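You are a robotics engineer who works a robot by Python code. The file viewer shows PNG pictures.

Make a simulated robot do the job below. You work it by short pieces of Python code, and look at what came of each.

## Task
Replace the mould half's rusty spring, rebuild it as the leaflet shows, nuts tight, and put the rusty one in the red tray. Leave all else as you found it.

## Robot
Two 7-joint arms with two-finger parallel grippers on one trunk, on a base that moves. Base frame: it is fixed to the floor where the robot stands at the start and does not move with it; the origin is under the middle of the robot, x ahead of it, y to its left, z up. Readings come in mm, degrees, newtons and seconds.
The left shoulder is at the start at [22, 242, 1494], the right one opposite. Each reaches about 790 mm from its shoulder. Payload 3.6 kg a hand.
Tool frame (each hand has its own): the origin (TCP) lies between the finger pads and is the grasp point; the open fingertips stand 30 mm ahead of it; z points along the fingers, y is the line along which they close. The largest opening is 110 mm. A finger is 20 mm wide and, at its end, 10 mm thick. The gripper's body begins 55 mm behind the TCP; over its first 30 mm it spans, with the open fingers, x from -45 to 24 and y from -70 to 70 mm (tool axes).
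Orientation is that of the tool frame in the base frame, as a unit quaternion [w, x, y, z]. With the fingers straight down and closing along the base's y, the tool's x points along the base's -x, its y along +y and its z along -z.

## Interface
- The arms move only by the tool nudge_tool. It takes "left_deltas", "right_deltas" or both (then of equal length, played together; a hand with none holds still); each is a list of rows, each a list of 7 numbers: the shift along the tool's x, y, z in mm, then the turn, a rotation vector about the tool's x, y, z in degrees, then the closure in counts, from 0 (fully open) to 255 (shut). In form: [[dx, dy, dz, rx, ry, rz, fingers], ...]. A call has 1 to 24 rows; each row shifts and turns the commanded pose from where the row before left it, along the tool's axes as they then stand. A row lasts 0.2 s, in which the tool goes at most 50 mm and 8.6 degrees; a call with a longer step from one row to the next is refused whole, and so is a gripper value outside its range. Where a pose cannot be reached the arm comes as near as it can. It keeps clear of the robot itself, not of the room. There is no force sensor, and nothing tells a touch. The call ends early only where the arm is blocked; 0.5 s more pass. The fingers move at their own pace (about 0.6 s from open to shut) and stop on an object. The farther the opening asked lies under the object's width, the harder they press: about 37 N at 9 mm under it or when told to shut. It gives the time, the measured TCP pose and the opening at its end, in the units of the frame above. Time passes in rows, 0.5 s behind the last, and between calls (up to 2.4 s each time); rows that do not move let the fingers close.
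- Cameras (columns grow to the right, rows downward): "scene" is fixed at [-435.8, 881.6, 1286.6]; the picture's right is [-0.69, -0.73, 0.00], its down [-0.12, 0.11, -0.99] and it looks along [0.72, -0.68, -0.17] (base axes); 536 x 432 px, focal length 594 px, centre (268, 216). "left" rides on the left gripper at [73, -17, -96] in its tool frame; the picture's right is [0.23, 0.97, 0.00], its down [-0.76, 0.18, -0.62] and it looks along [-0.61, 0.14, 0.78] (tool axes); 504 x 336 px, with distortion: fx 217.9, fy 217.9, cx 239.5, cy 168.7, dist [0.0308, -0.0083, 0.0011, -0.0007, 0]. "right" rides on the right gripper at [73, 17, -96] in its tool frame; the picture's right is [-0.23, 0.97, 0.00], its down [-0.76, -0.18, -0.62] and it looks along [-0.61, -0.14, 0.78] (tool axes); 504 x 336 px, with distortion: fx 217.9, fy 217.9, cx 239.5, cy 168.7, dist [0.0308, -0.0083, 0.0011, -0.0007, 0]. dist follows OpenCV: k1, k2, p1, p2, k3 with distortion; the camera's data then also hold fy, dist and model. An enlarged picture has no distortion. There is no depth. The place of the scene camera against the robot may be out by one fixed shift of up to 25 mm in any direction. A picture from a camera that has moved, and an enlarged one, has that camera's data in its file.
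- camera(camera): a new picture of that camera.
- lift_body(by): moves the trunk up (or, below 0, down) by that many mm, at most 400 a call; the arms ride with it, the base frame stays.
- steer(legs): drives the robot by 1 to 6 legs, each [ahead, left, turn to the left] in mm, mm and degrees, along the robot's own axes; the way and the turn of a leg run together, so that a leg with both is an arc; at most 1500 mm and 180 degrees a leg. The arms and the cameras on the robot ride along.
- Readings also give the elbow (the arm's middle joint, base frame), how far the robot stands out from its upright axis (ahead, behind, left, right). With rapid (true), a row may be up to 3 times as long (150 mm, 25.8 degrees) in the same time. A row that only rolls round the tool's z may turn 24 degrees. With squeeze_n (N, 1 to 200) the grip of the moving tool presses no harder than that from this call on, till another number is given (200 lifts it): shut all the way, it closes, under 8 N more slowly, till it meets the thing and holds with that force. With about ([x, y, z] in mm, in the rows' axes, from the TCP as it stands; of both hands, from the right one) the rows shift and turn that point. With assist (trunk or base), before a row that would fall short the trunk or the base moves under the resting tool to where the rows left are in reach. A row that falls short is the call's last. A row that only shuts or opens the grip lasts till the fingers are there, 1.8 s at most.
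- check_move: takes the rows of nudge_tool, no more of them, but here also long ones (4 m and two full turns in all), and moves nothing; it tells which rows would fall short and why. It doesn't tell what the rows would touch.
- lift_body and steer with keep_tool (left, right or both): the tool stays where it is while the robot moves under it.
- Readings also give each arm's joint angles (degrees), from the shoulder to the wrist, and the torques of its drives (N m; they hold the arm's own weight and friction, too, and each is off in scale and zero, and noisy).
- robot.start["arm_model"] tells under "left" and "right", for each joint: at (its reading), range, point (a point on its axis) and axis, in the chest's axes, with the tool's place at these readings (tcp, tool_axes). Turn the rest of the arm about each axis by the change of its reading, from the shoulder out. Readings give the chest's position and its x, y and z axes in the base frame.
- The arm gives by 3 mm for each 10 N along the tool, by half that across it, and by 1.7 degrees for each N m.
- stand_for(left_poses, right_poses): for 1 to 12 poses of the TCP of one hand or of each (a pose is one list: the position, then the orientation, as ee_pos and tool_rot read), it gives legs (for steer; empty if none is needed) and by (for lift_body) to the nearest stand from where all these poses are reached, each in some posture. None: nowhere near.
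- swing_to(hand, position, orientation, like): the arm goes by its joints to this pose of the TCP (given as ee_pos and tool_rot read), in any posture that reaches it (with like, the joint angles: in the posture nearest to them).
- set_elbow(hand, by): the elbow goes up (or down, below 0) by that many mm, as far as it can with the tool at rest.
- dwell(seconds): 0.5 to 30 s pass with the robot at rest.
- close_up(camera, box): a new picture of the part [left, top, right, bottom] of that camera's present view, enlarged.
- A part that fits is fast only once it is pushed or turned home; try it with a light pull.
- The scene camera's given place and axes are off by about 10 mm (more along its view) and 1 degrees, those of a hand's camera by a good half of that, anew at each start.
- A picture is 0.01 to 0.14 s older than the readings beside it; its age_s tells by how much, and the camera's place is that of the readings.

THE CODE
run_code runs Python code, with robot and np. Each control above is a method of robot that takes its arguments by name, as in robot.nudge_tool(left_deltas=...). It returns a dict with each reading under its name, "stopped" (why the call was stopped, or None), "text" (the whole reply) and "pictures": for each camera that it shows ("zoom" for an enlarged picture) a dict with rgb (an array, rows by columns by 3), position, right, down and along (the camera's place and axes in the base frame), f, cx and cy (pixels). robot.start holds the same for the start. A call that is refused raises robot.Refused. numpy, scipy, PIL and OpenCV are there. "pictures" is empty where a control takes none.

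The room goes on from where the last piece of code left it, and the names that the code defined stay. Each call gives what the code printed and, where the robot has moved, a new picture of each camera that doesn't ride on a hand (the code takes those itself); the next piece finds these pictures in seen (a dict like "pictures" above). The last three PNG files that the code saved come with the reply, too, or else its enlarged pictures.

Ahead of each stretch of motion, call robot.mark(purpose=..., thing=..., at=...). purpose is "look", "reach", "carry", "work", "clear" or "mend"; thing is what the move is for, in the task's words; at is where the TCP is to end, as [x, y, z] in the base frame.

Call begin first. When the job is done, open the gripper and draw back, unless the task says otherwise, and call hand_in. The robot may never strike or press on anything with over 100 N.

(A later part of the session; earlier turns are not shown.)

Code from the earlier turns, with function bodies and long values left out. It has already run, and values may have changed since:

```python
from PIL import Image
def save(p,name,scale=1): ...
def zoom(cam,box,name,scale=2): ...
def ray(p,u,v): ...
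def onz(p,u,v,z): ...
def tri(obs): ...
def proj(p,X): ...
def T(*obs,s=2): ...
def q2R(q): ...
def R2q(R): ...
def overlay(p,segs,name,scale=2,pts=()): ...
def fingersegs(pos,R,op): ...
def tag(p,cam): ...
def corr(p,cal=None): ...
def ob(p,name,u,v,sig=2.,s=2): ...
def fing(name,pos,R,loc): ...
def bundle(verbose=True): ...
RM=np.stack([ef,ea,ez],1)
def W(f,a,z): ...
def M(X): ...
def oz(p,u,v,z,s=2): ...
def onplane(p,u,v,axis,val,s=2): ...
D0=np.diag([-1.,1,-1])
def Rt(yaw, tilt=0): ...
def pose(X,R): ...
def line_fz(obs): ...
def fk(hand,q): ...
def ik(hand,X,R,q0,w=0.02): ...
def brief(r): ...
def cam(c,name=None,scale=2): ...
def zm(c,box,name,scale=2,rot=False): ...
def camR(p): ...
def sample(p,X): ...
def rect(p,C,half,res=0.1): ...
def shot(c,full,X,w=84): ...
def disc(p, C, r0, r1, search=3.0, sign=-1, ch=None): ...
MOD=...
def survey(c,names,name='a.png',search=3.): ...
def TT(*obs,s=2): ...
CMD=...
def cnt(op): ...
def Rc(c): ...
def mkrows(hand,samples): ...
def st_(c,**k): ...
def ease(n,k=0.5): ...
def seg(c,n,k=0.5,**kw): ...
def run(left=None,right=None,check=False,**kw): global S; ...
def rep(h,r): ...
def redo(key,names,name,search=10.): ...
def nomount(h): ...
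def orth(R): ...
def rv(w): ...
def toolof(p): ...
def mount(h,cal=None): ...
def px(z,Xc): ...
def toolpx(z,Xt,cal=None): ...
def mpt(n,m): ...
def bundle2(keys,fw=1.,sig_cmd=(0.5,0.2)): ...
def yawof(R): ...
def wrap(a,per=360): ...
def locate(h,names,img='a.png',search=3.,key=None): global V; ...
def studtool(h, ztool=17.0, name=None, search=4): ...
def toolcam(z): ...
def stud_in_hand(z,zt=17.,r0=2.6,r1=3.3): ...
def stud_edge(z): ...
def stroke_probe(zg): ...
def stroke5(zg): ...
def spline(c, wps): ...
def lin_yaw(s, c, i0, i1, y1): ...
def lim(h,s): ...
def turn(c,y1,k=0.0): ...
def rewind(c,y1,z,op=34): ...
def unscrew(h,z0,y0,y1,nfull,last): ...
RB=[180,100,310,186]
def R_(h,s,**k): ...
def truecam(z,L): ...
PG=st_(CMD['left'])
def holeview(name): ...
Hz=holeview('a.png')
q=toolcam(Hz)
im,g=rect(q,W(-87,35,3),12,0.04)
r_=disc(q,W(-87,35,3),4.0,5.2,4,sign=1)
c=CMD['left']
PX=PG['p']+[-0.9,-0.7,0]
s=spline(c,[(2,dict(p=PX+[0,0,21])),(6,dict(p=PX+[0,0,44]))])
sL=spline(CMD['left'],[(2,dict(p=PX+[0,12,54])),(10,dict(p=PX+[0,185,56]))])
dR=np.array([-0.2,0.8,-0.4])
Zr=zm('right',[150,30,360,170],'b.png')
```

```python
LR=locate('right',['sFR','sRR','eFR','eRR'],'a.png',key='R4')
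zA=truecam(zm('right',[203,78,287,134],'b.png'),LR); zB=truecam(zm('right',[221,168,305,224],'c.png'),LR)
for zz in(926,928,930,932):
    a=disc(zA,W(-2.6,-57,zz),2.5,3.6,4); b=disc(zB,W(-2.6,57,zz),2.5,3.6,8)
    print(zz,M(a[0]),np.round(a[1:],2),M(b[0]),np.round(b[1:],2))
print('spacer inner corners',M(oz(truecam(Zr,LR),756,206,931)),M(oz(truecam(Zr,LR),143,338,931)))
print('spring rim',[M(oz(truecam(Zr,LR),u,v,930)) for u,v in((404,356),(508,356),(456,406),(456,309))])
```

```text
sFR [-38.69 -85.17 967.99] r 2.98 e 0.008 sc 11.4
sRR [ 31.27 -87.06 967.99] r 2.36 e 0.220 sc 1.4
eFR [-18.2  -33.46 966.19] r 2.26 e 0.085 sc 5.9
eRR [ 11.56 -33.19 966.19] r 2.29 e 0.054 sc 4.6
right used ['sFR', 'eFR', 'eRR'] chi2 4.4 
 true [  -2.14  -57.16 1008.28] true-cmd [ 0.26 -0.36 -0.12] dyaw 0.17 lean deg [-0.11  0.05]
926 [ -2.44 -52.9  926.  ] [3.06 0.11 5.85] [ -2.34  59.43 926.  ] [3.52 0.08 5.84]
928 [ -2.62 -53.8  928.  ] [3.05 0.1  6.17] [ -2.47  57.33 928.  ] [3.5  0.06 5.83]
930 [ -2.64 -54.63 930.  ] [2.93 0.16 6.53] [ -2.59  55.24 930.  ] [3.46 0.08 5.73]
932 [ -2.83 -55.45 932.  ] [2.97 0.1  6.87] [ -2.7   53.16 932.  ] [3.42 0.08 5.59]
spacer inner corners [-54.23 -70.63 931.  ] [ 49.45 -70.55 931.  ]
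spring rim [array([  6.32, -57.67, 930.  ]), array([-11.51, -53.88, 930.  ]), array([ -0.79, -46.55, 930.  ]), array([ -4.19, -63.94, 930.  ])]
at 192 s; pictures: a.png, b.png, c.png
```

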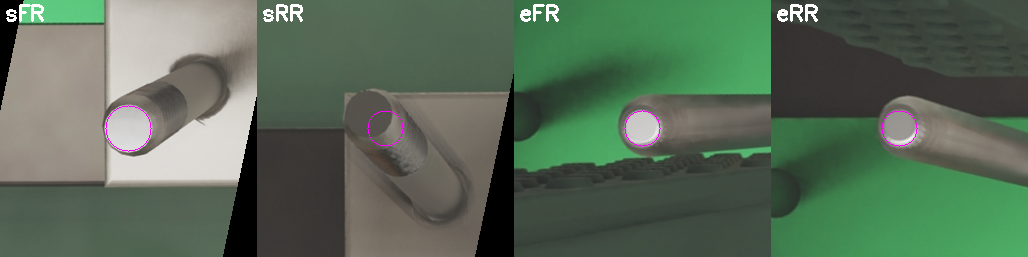

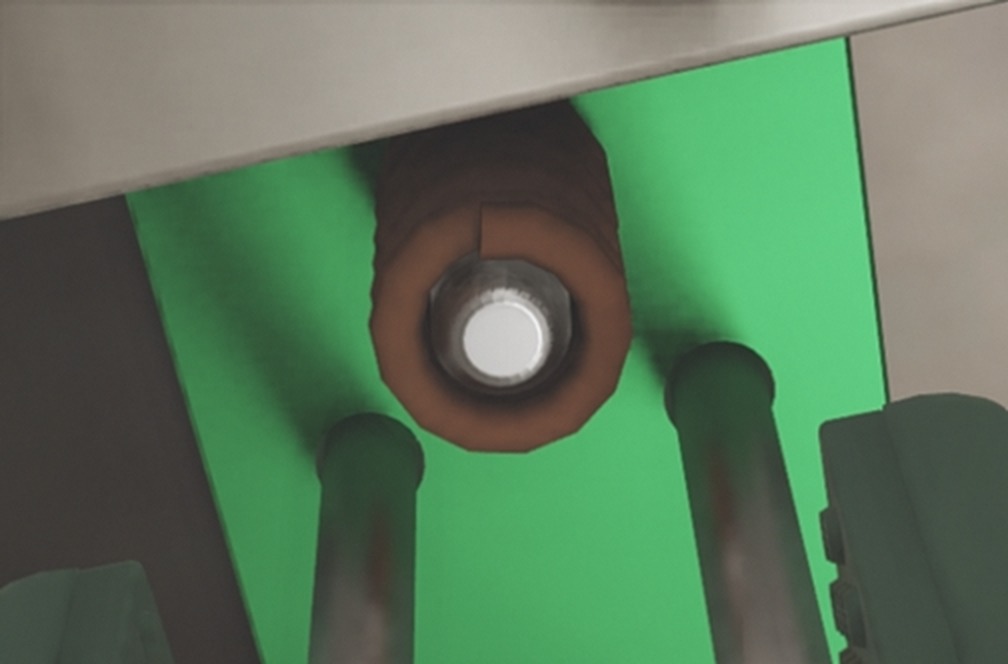

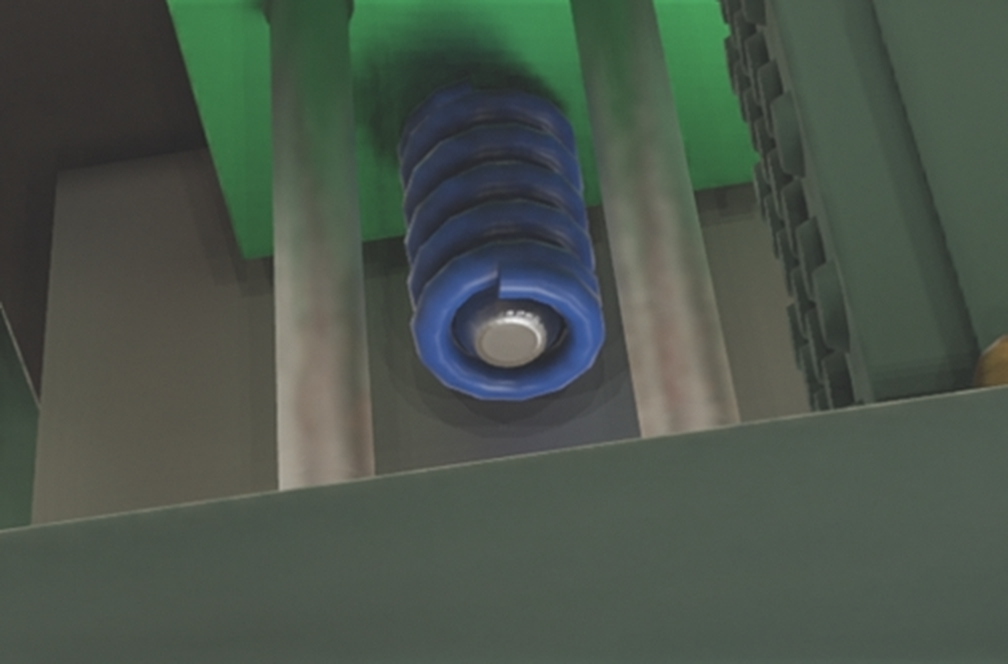

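```python
def z_at(p,u,v,fa):
    o,d=ray(corr(p),u/2,v/2); o=M(o); d=RM.T@d; t=((np.array(fa)-o[:2])@d[:2])/(d[:2]@d[:2]); return o+t*d
print('green top',z_at(zA,720,391,MOD['eFR'][:2]),z_at(zA,371,463,MOD['eRR'][:2]))
POST=np.array([-2.5,-54.6]); c=CMD['right']; dR=np.array([0.1,0.0,-0.4])
s=spline(c,[(2,dict(p=np.array([*POST,992])-dR,op=32)),(7,dict(p=np.array([*POST,942])-dR))])
R_('right',s)
Q0=zm('right',RB,'a.png'); cam('right','b.png'); zm('scene',[195,250,245,290],'c.png')
print(stud_in_hand(Q0,12.,2.4,3.2))
```

```text
green top [-17.62 -33.71 898.96] [ 12.52 -33.58 899.22]
t 193.5 right cmd [ -2.6 -54.6 942.4] yaw 90.3 | err [ 0.39  0.81 -0.3 ] [-0.02  0.16  0.26] open 32.5 
   q [21.0, -7.6, -39.0, 69.4, 151.9, 109.4, 93.8] tq [10.17, -5.54, 1.77, 4.76, -0.14, -0.02, -0.02] chest z 1443.0
(array([ 1.2 , -0.22, 12.  ]), np.float64(3.196), 0.076)
at 194 s; pictures: scene, a.png, b.png, c.png
```

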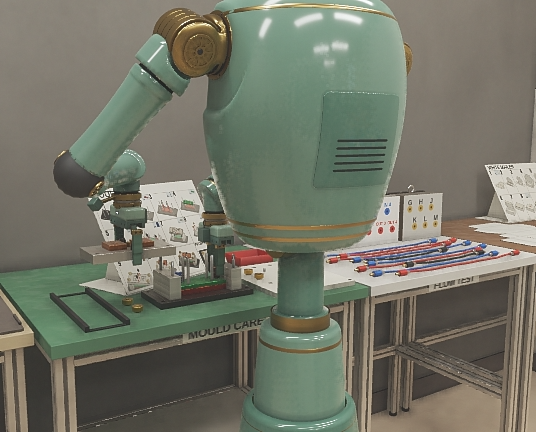

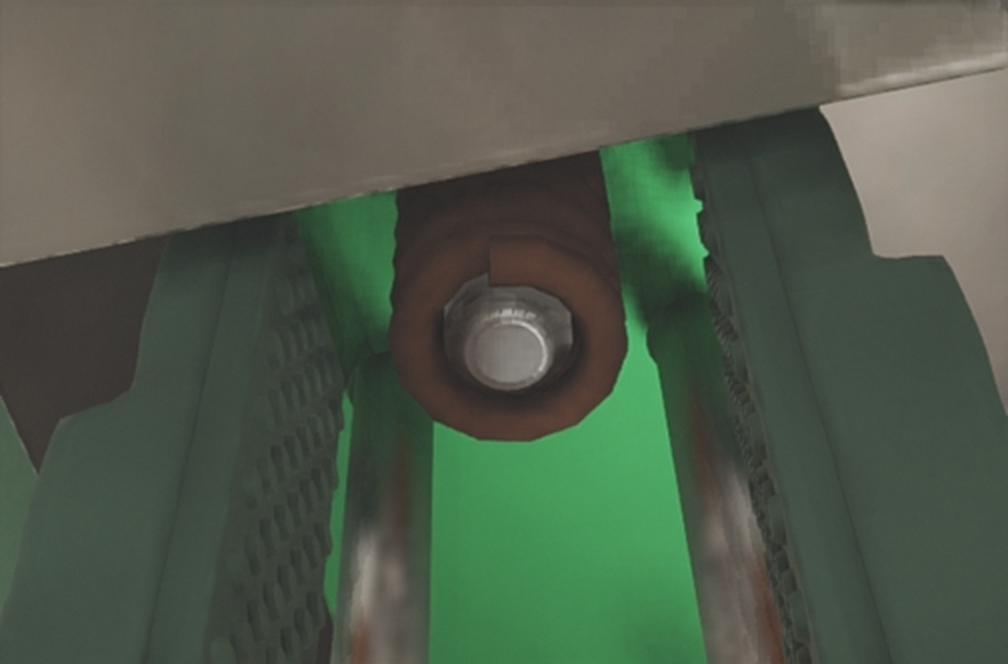

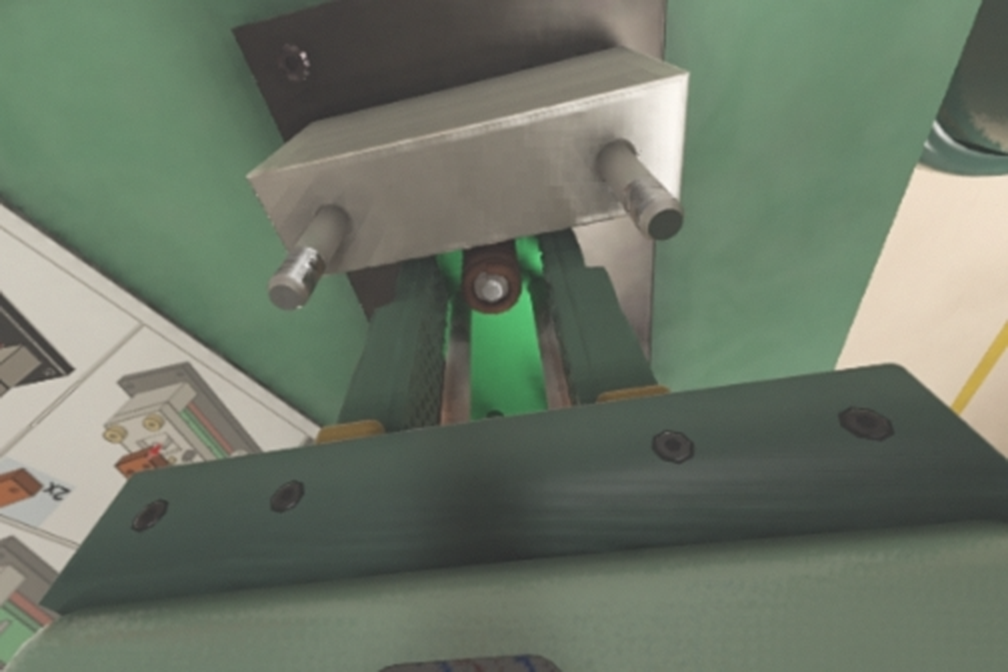

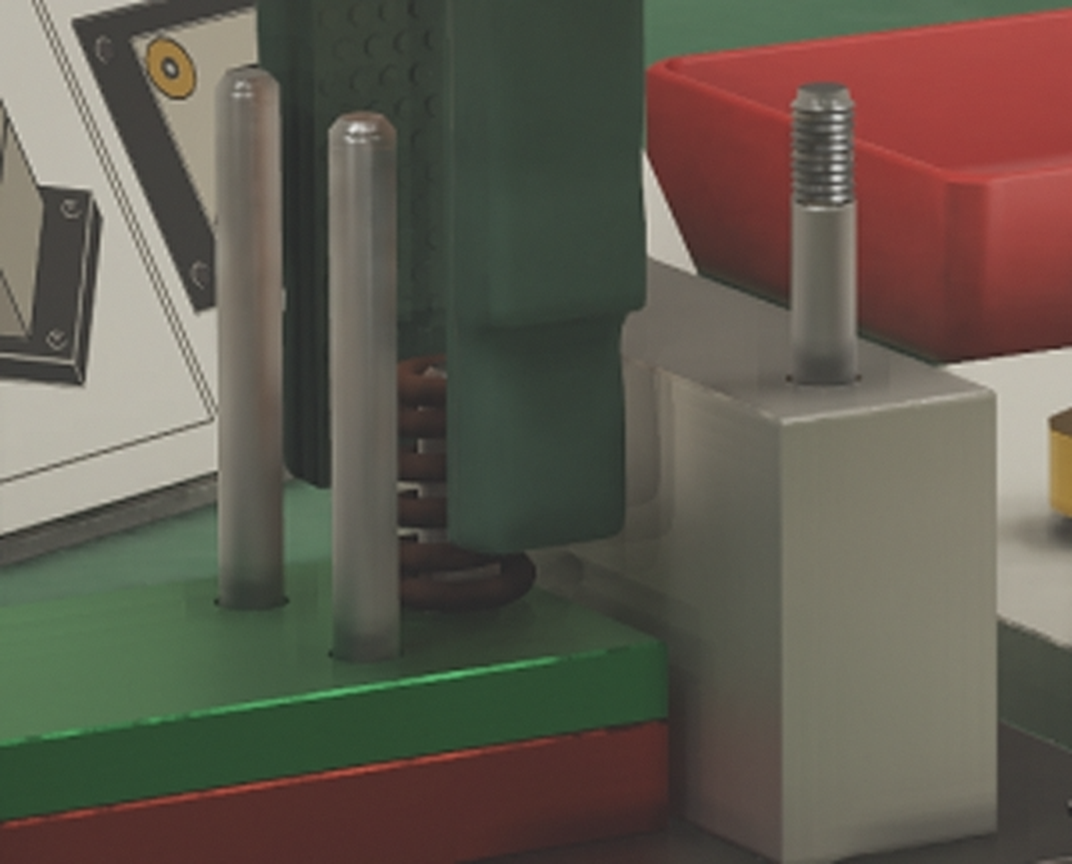

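```python
robot.mark(purpose='carry',thing='the rusty spring, off its post to the board',at=[float(x) for x in W(20,-285,916)])
c=CMD['right']; g=st_(c,op=3); run(right=[g])
Q1=zm('right',RB,'a.png'); SPG=st_(CMD['right'])
RUST=np.array([20,-285,916.2])
s=spline(g,[(5,dict(p=[*g['p'][:2],980])),(7,dict(p=[-2.6,-62,1002])),(10,dict(p=[2,-145,1002])),(15,dict(p=[20,-280,955])),(19,dict(p=RUST))])
print(lim('right',s)); R_('right',s)
Q2=zm('right',RB,'b.png'); F2=cam('right','c.png')
```

```text
t 194.1 right cmd [ -2.6 -54.6 942.4] yaw 90.3 | err [ 0.59 -0.27  0.6 ] [-0.03  0.32  0.17] open 17.7 
   q [21.0, -7.4, -39.0, 69.5, 151.9, 109.6, 93.7] tq [11.03, -5.42, 1.29, 4.67, -0.1, -0.06, -0.02] chest z 1443.0
(19, np.float64(36.3), np.float64(0.0))
t 198.2 right cmd [  20.  -285.   916.2] yaw 90.3 | err [ 0.57 -0.29  0.5 ] [0.   0.   0.17] open 17.7 
   q [11.4, -0.1, -1.1, 78.3, 145.6, 107.7, 56.7] tq [9.22, -0.83, 0.41, 3.65, -0.06, -0.06, 0.02] chest z 1443.0
at 198 s; pictures: scene, a.png, b.png, c.png
```

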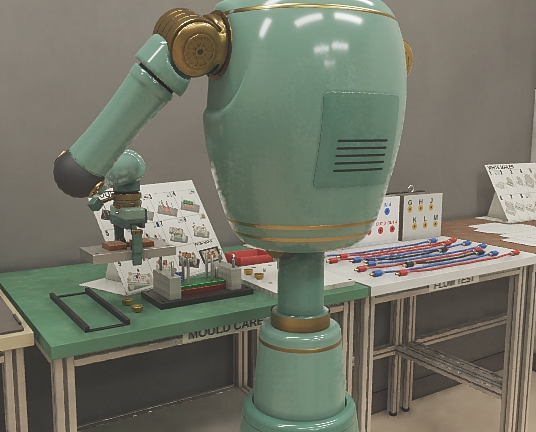

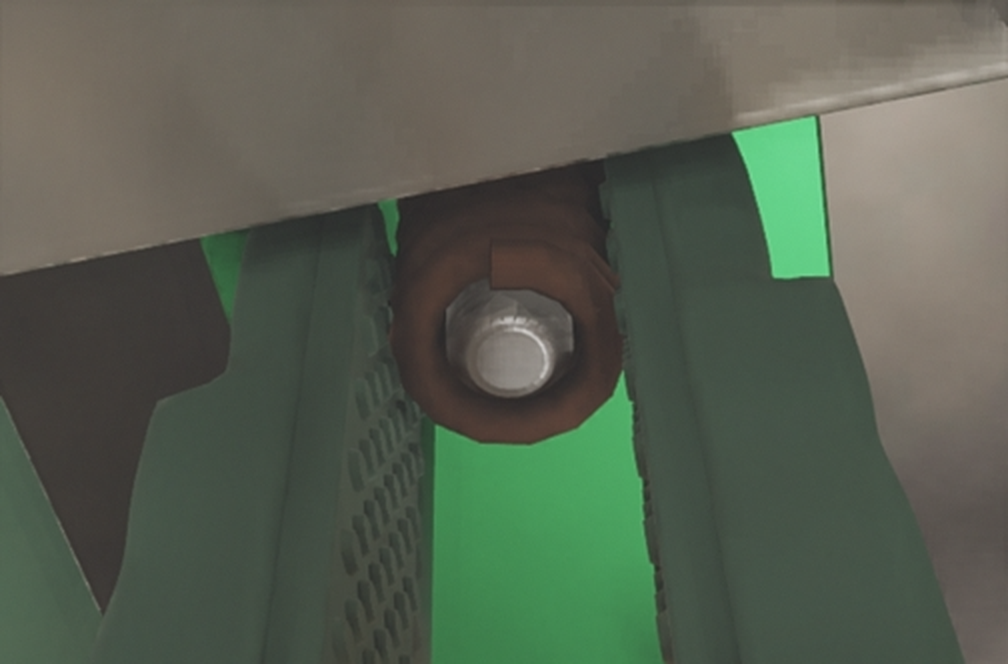

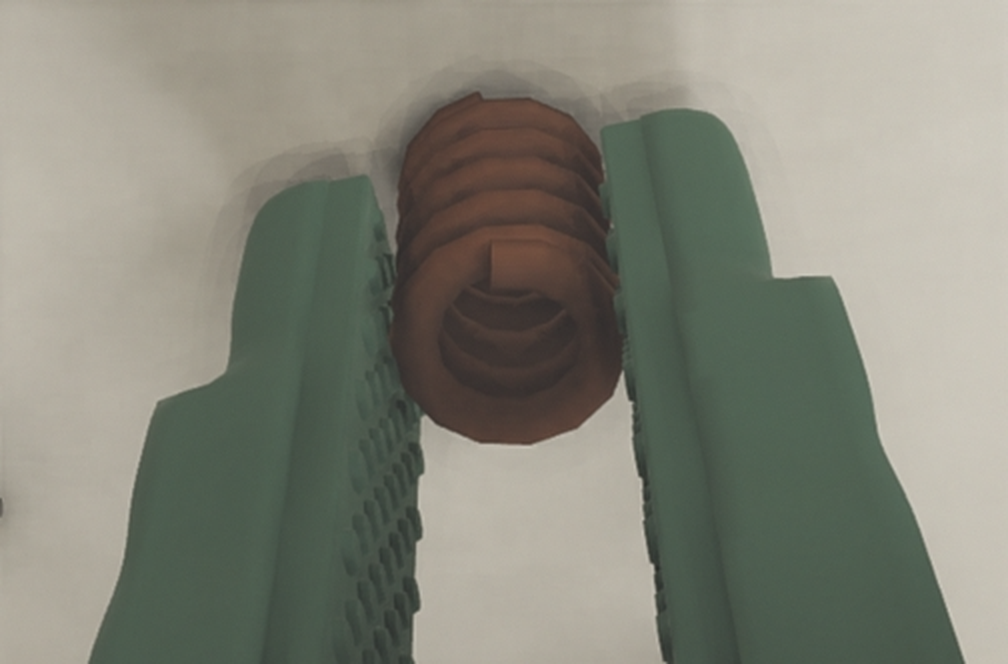

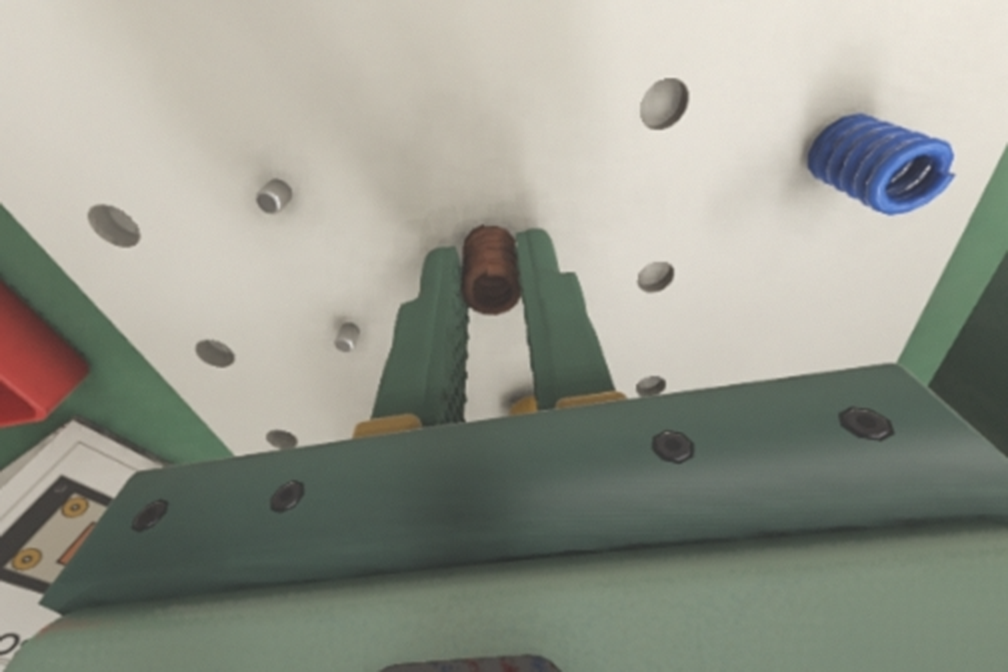

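```python
print(M(toolof(F2)[0]))
HH={}
for n,(u,v) in {'h3':(664,103),'h2':(655,276),'h1':(651,385),'h5':(114,225),'h4':(215,353)}.items():
    X=oz(F2,u,v,872.5); z=shot('right',F2,X); C,r,e,sc=disc(z,X,6.0,7.6,2,sign=1); HH[n]=M(C); print(n,M(C),round(r,2),round(e,2))
print(np.linalg.norm(HH['h3']-HH['h2']),np.linalg.norm(HH['h5']-HH['h3']),np.linalg.norm(HH['h4']-HH['h2']),np.linalg.norm(HH['h4']-HH['h5']))
Zb=zm('right',[390,40,490,120],'a.png')
```

```text
[  21.5  -285.04  915.78]
h3 [ -35.98 -318.66  872.5 ] 6.79 0.04
h2 [ -36.05 -260.5   872.5 ] 6.78 0.04
h1 [ -36.12 -202.46  872.5 ] 6.77 0.04
h5 [ 144.29 -318.39  872.5 ] 7.74 0.04
h4 [ 143.94 -260.51  872.5 ] 7.72 0.04
58.15897854083485 180.27030455864076 179.9888791114402 57.88298482650719
at 198 s; pictures: a.png
```

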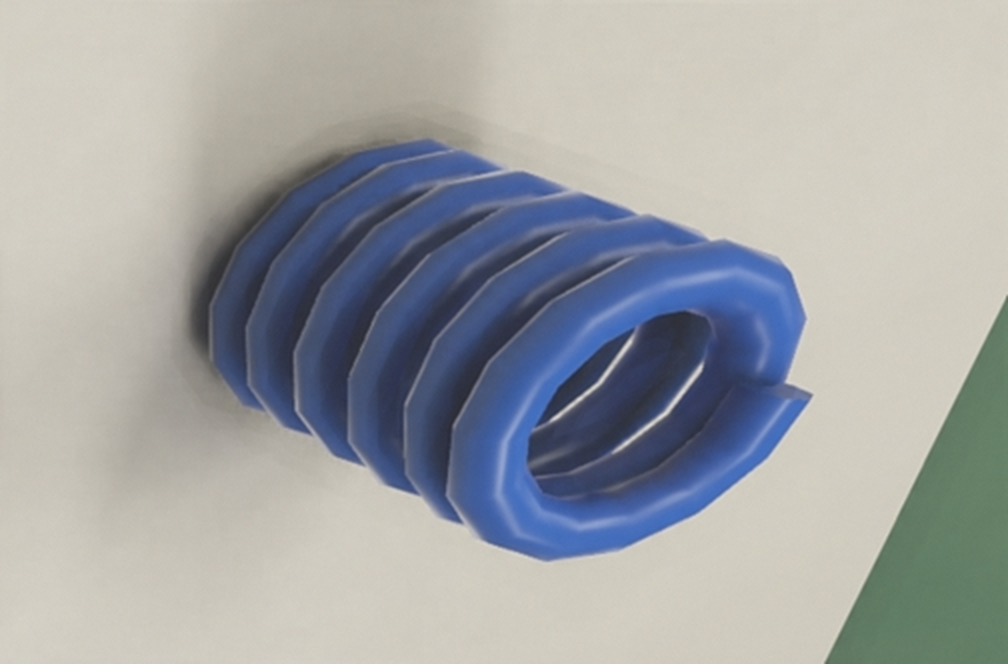

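```python
print(M(oz(Zb,627,402,901.5)))
robot.mark(purpose='clear',thing='the rusty spring',at=[float(x) for x in W(20,-285,945)])
run(right=[st_(CMD['right'],op=34)])
Q3=zm('right',RB,'a.png')
NEW=M(oz(Zb,627,402,901.5))[:2]; NEW=(NEW+[-88.9,-296.2])/2
robot.mark(purpose='reach',thing='the new spring',at=[float(x) for x in W(*NEW,916)])
c=CMD['right']
s=spline(c,[(3,dict(p=[20,-285,944])),(6,dict(p=[-40,-291,956])),(10,dict(p=[NEW[0]-0.6,NEW[1],944]))])
R_('right',s)
Q4=zm('right',[180,70,310,156],'b.png'); F3=cam('right','c.png')
```

```text
[ -86.67 -296.52  901.5 ]
t 198.9 right cmd [  20.  -285.   916.2] yaw 90.3 | err [ 0.8   0.06 -2.1 ] [-0.09  0.07  0.17] open 33.9 
   q [11.4, -0.1, -1.2, 78.1, 145.6, 107.7, 56.7] tq [10.16, 0.57, 0.81, 4.35, -0.07, -0.01, -0.07] chest z 1443.0
t 201.3 right cmd [ -88.39 -296.36  944.  ] yaw 90.3 | err [ 0.54 -0.66  0.6 ] [0.   0.   0.17] open 33.9 
   q [-9.0, 4.3, -3.0, 106.3, 143.5, 118.6, 53.9] tq [5.31, 0.23, 0.73, 4.5, -0.18, -0.02, 0.0] chest z 1443.1
at 201 s; pictures: scene, a.png, b.png, c.png
```

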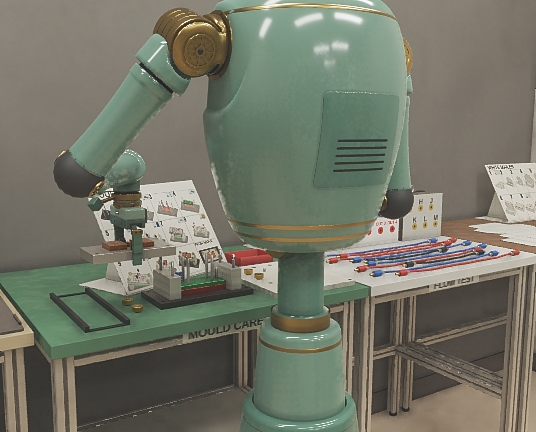

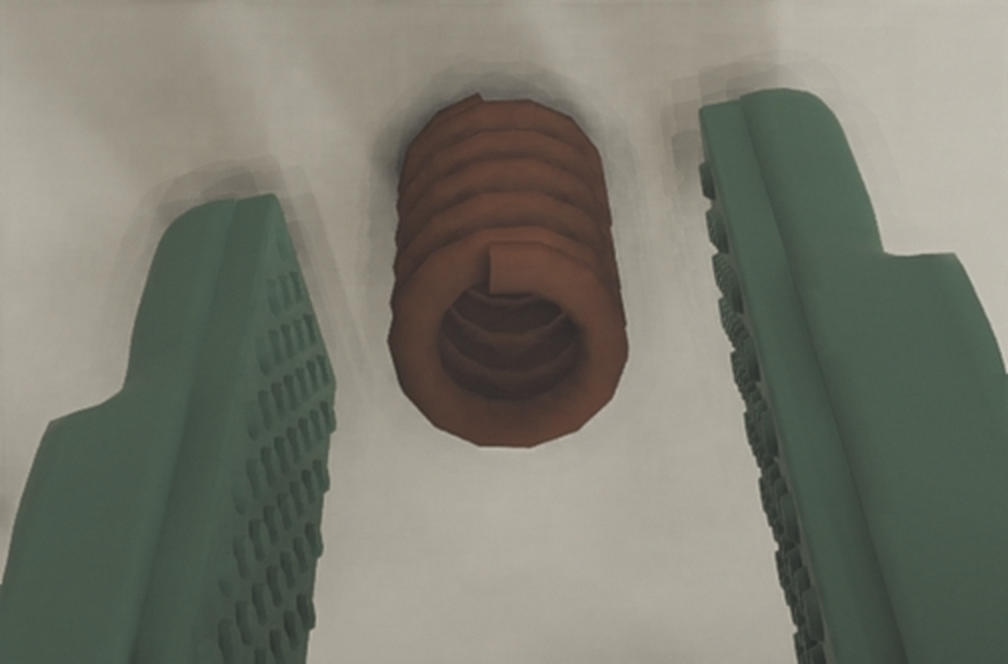

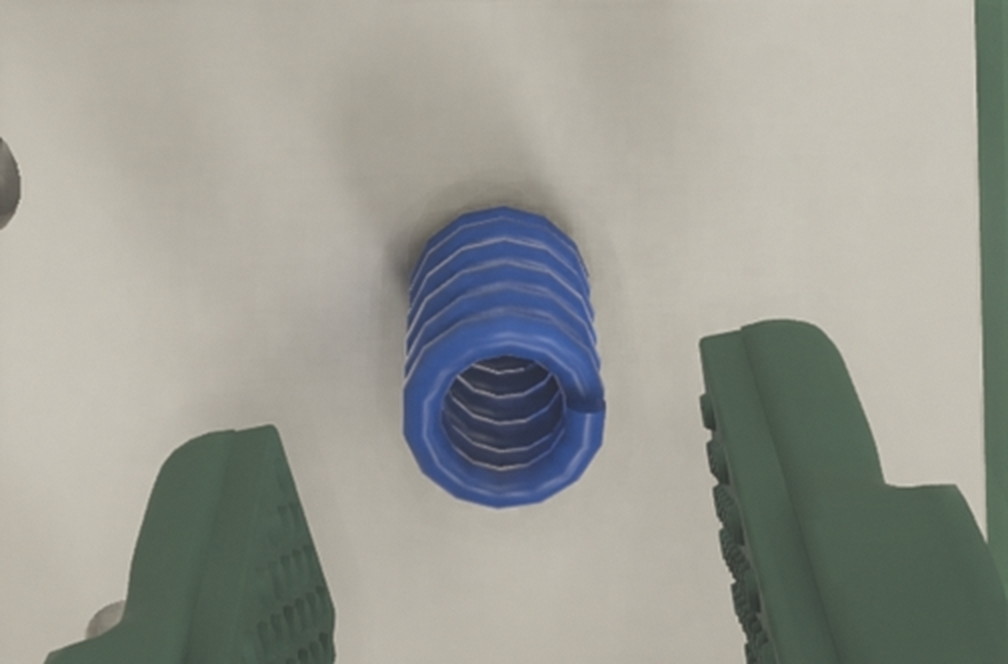

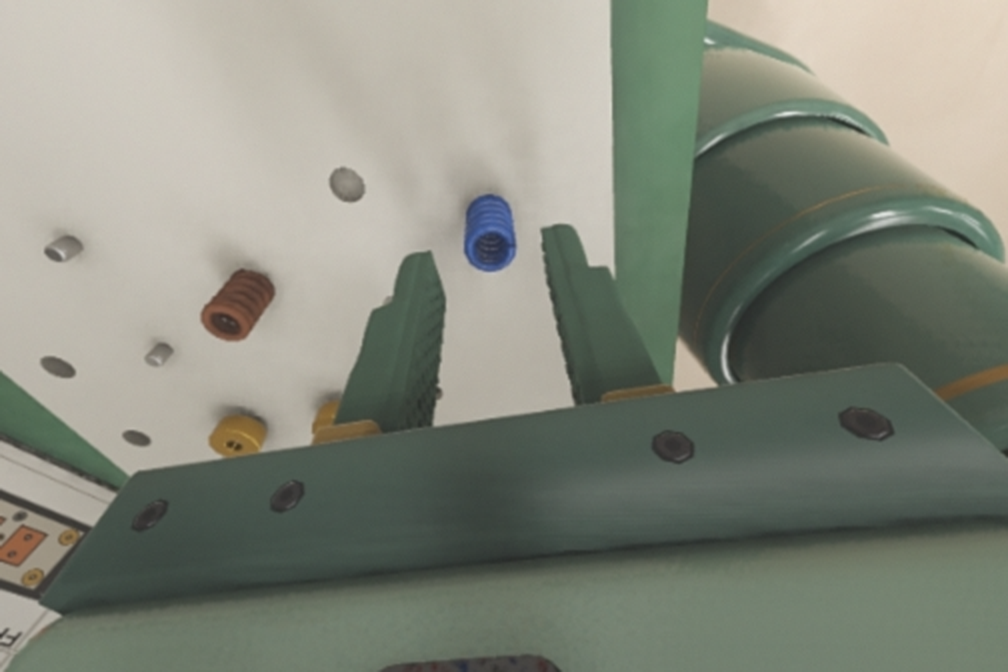

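```python
def intool(z,u,v,zt): return D0@M(oz(toolcam(z),u,v,-zt))
e_new=intool(Q4,503,415,42.3); e_old=intool(Q3,508,340,14.3); print(e_new,e_old)
c=CMD['right']; d=RM.T@Rc(c)@np.array([e_new[0]-e_old[0],e_new[1]-e_old[1],0]); print(d)
R_('right',seg(c,4,p=[c['p'][0]+d[0],c['p'][1]+d[1],916.2],op=32))
Q5=zm('right',RB,'a.png')
robot.mark(purpose='carry',thing='the new spring, onto its post',at=[float(x) for x in W(*POST,942)])
run(right=[st_(CMD['right'],op=3)])
Q6=zm('right',RB,'b.png')
```

```text
[ 0.23 -0.07 42.3 ] [ 1.12 -0.07 14.3 ]
[-0.    0.88  0.  ]
t 202.4 right cmd [ -88.39 -295.48  916.2 ] yaw 90.3 | err [ 0.42 -0.35 -0.1 ] [-0.19  0.31  0.26] open 32.7 
   q [-8.6, 1.7, -0.9, 100.4, 145.2, 111.3, 54.9] tq [5.55, 0.07, 0.93, 4.71, -0.11, -0.07, -0.03] chest z 1443.1
t 203.0 right cmd [ -88.39 -295.48  916.2 ] yaw 90.3 | err [ 0.03 -0.42 -0.4 ] [ 0.25 -0.06  0.1 ] open 17.8 
   q [-8.8, 1.5, -0.5, 100.6, 145.7, 110.8, 54.9] tq [4.81, 0.3, 0.44, 4.64, -0.1, -0.06, 0.0] chest z 1443.1
at 203 s; pictures: scene, a.png, b.png
```

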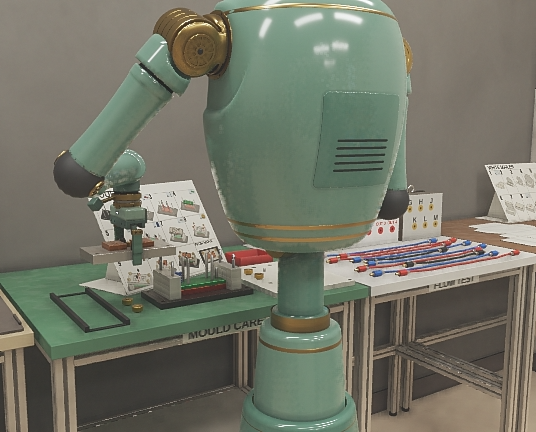

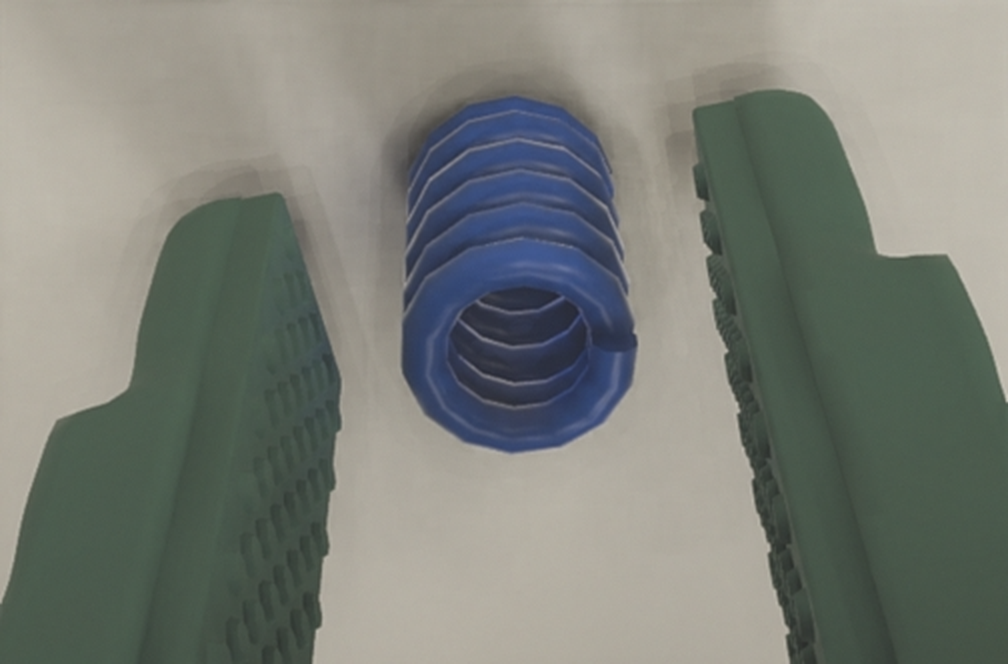

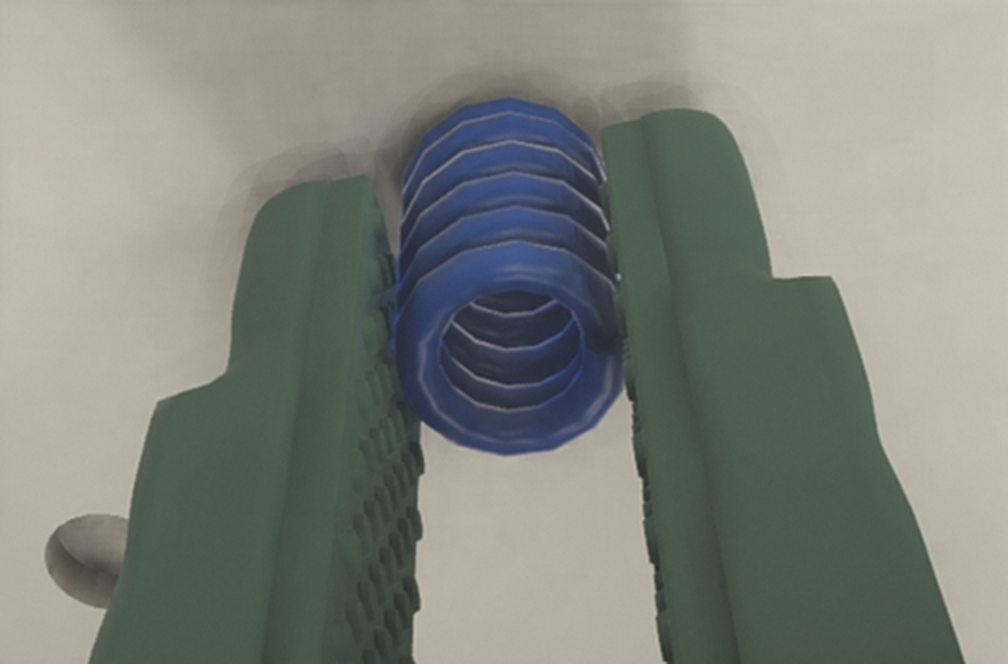

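```python
c=CMD['right']; tp=np.array([SPG['p'][0],SPG['p'][1]-0.4,980.])
s=spline(c,[(3,dict(p=[*c['p'][:2],945])),(8,dict(p=[-30,-200,1002])),(11,dict(p=[-4,-112,1004])),(14,dict(p=[tp[0],-58,998])),(16,dict(p=tp))])
print(lim('right',s)); R_('right',s)
Q7=zm('right',[180,70,310,156],'a.png'); zm('scene',[195,245,245,285],'c.png')
LR=locate('right',['sFR','sRR','eFR','eRR'],'b.png')
```

```text
(16, np.float64(33.7), np.float64(0.0))
Traceback (most recent call last):
  File "code64", line 4, in <module>
    print(lim('right',s)); R_('right',s)
                           ~~^^^^^^^^^^^
  File "code47", line 4, in R_
    if not t.startswith('every row'): raise RuntimeError(t)
                                      ^^^^^^^^^^^^^^^^^^^^^
RuntimeError: right hand would fall short: row 14 (row 14: the arm would meet the robot's body; short by 11.0 mm and 0.0 degrees; another posture of the arm reaches the last pose; with assist the robot looks for a place from which the rows are in reach)
at 203 s; pictures: scene
```

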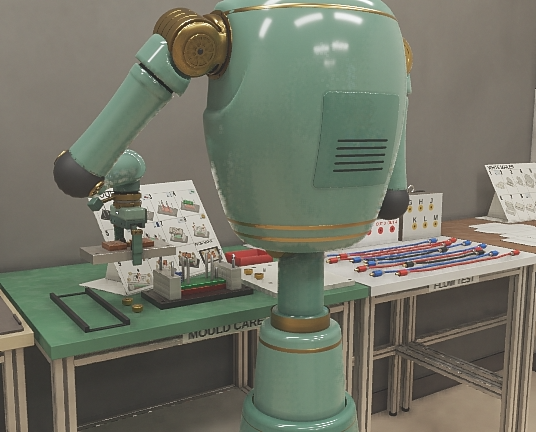

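```python
c=CMD['right']
cands={
'slow':spline(c,[(3,dict(p=[*c['p'][:2],945])),(9,dict(p=[-30,-200,1002])),(14,dict(p=[-4,-112,1004])),(19,dict(p=[tp[0],-58,998])),(22,dict(p=tp))]),
'fwd':spline(c,[(3,dict(p=[*c['p'][:2],945])),(8,dict(p=[-15,-235,1002])),(12,dict(p=[-2,-125,1003])),(16,dict(p=[tp[0],-58,996])),(18,dict(p=tp))]),
'low':spline(c,[(3,dict(p=[*c['p'][:2],945])),(8,dict(p=[-25,-200,985])),(12,dict(p=[-3,-120,987])),(16,dict(p=[tp[0],-58,985])),(18,dict(p=tp))]),
'high':spline(c,[(3,dict(p=[*c['p'][:2],945])),(8,dict(p=[-60,-220,1010])),(12,dict(p=[-10,-120,1010])),(16,dict(p=[tp[0],-58,998])),(19,dict(p=tp))])}
for k,s in cands.items(): print(k,lim('right',s),run(right=s+[st_(s[-1],p=[tp[0],tp[1],942])],check=True)['text'][:130])
```

```text
slow (22, np.float64(26.7), np.float64(0.0)) every row is in reach
fwd (18, np.float64(31.3), np.float64(0.0)) every row is in reach
low (18, np.float64(30.9), np.float64(0.0)) every row is in reach
high (19, np.float64(31.4), np.float64(0.0)) right hand would fall short: row 15 (row 15: the arm would meet the robot's body; short by 8.0 mm and 0.0 degrees; another posture
at 203 s; pictures: scene
```

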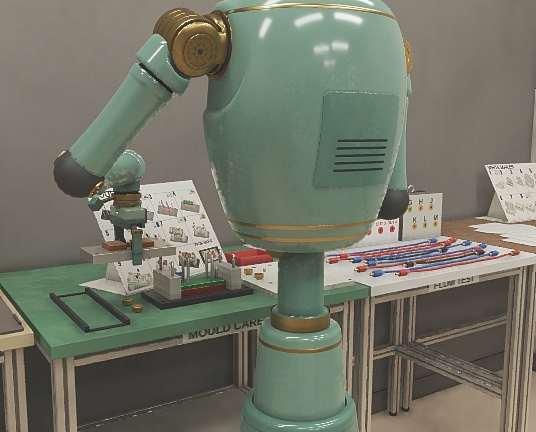

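```python
R_('right',cands['fwd'])
Q7=zm('right',[180,70,310,156],'a.png'); zm('scene',[195,245,245,285],'c.png')
LR=locate('right',['sFR','sRR','eFR','eRR'],'b.png')
```

```text
t 207.1 right cmd [ -2.6 -55.  980. ] yaw 90.3 | err [ 0.29 -0.44 -0.1 ] [0.07 0.09 0.1 ] open 17.8 
   q [20.3, -7.4, -37.8, 77.9, 145.1, 120.7, 87.5] tq [9.88, -6.04, 1.66, 4.33, -0.14, -0.12, -0.01] chest z 1443.3
sFR [-41.27 -85.61 967.99] r 2.22 e 0.180 sc 3.3
sRR [ 31.66 -87.53 967.99] r 2.28 e 0.180 sc 1.7
eFR [-18.95 -33.93 966.19] r 2.73 e 0.204 sc 0.3
eRR [ 10.96 -33.22 966.19] r 2.27 e 0.220 sc 0.8
right used [] chi2 0.0 
 true [ -2.77 -53.65 981.02] true-cmd [-0.17  1.35  1.02] dyaw 0.16 lean deg [-0.15  0.05]
at 207 s; pictures: scene, a.png, c.png, b.png
```

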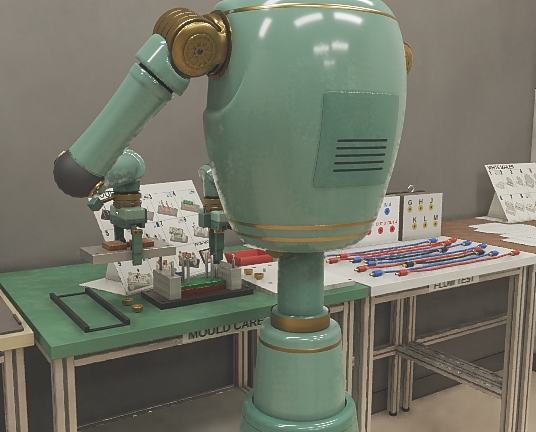

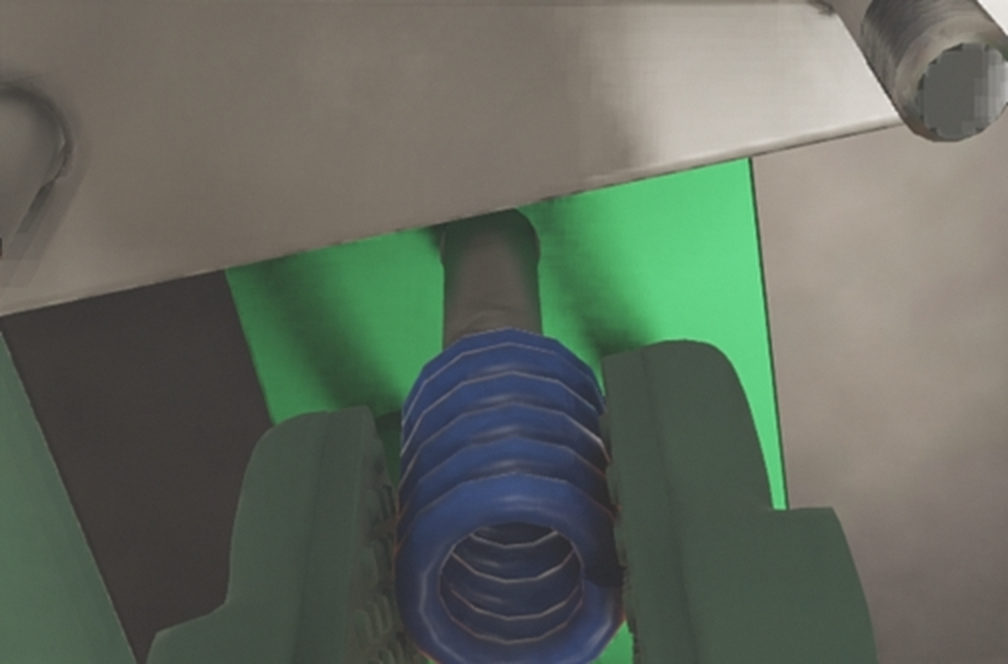

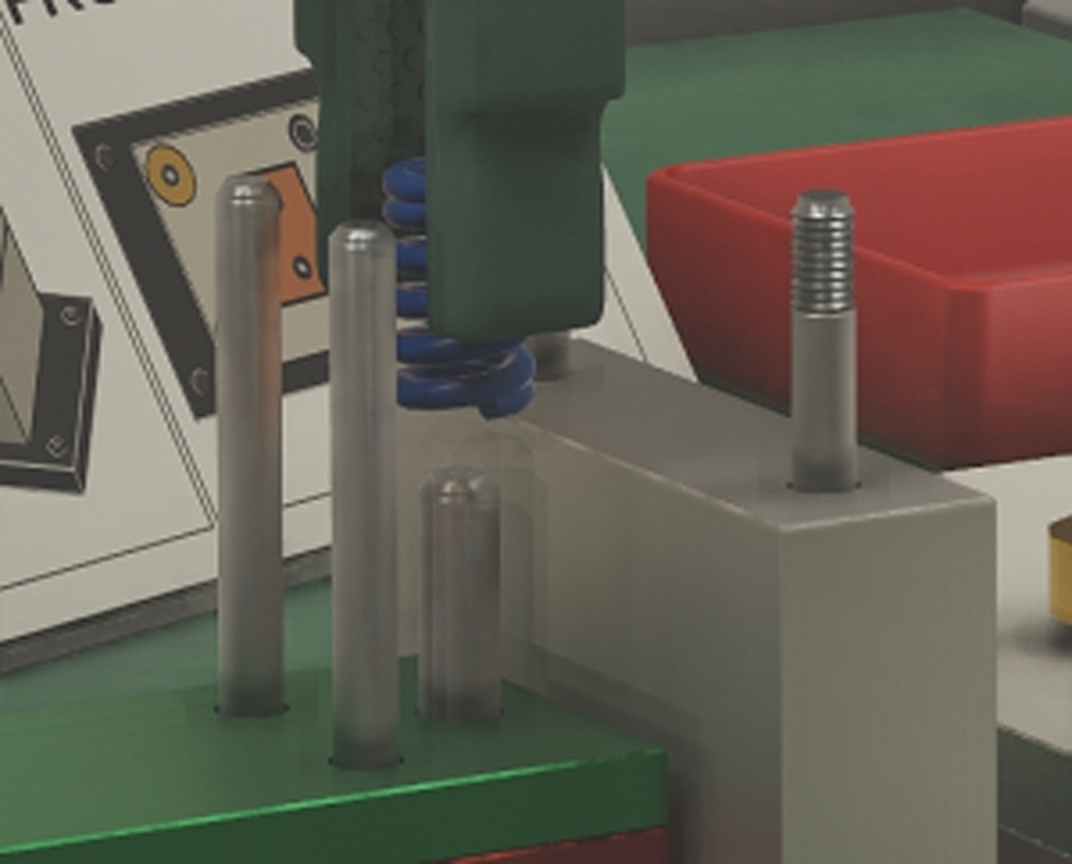

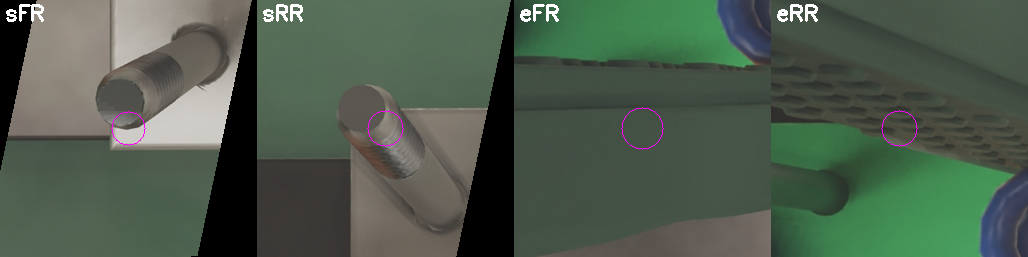

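```python
c=CMD['right']
R_('right',spline(c,[(3,dict(p=[tp[0],tp[1],966])),(8,dict(p=[tp[0],tp[1],941.6]))]))
Q8=zm('right',RB,'a.png'); zm('scene',[195,250,245,290],'c.png')
```

```text
t 208.9 right cmd [ -2.6 -55.  941.6] yaw 90.3 | err [-0.15  0.29  1.7 ] [0.   0.   0.26] open 17.8 
   q [20.3, -7.9, -38.0, 69.8, 150.7, 109.4, 93.1] tq [9.53, -6.35, 0.78, 3.81, 0.15, -0.02, 0.03] chest z 1443.1
at 209 s; pictures: scene, a.png, c.png
```

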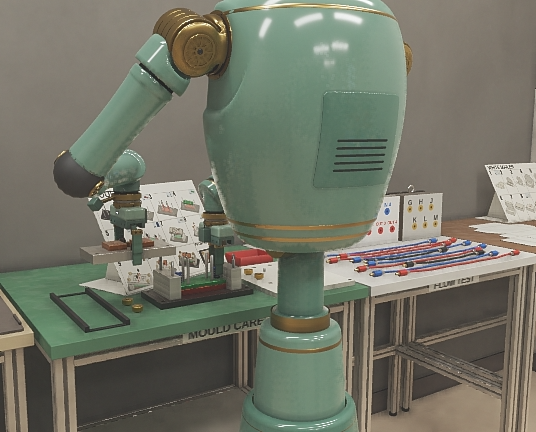

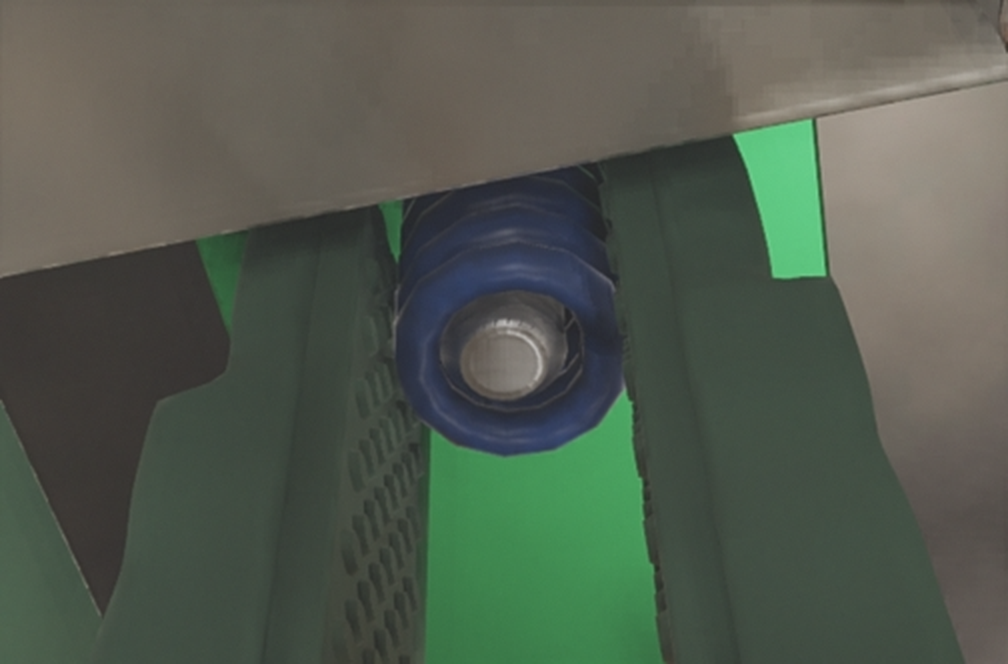

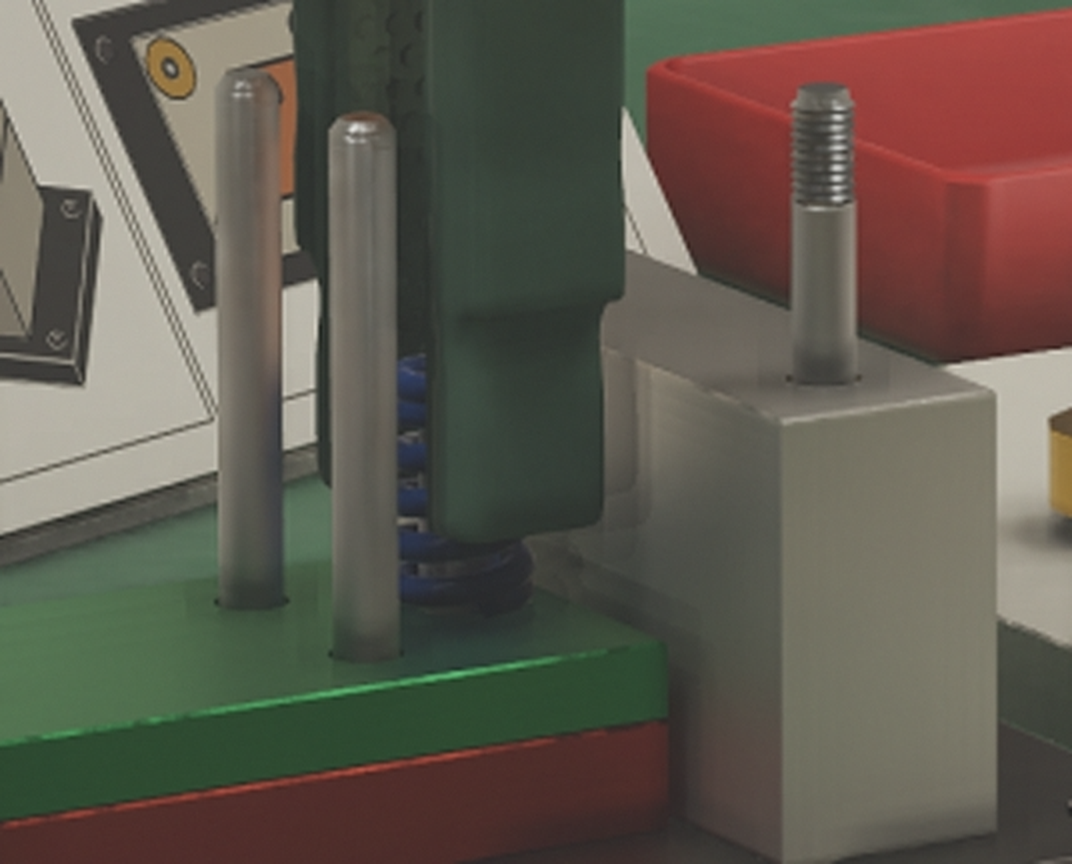

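```python
robot.mark(purpose='clear',thing='the new spring',at=[float(x) for x in W(60,-182,1055)])
c=CMD['right']; o=st_(c,op=34)
s=[o]+spline(o,[(5,dict(p=[tp[0],tp[1],1004]))])
R_('right',s)
Zs=zm('right',[150,30,360,170],'a.png')
LR=locate('right',['sFR','sRR','eFR','eRR'],None)
R_('right',spline(CMD['right'],[(7,dict(p=[60,-182,1055]))]))
F4=cam('right','b.png'); zm('scene',[138,215,258,312],'c.png')
```

```text
t 210.7 right cmd [  -2.6  -55.  1004. ] yaw 90.3 | err [-0.83  0.67  0.6 ] [0.   0.   0.26] open 33.9 
   q [21.3, -6.5, -38.7, 82.1, 142.5, 127.6, 84.7] tq [10.83, -5.21, 1.28, 4.06, -0.04, 0.02, -0.05] chest z 1443.1
sFR [-38.23 -85.72 967.99] r 2.98 e 0.007 sc 10.1
sRR [ 32.06 -87.48 967.99] r 2.65 e 0.222 sc 1.4
eFR [-17.57 -34.   966.19] r 2.25 e 0.084 sc 5.4
eRR [ 12.23 -33.78 966.19] r 2.31 e 0.062 sc 4.5
right used ['sFR', 'eFR', 'eRR'] chi2 1.3 
 true [  -2.66  -55.07 1004.98] true-cmd [-0.06 -0.07  0.98] dyaw 0.09 lean deg [0.01 0.02]
t 212.6 right cmd [  60. -182. 1055.] yaw 90.3 | err [-1.26  0.6   0.4 ] [-0.02  0.16  0.26] open 33.9 
   q [28.1, 7.2, -29.1, 88.6, 146.0, 140.0, 66.5] tq [12.6, -1.73, 2.58, 4.0, -0.15, 0.01, 0.04] chest z 1443.3
at 213 s; pictures: scene, a.png, b.png, c.png
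```

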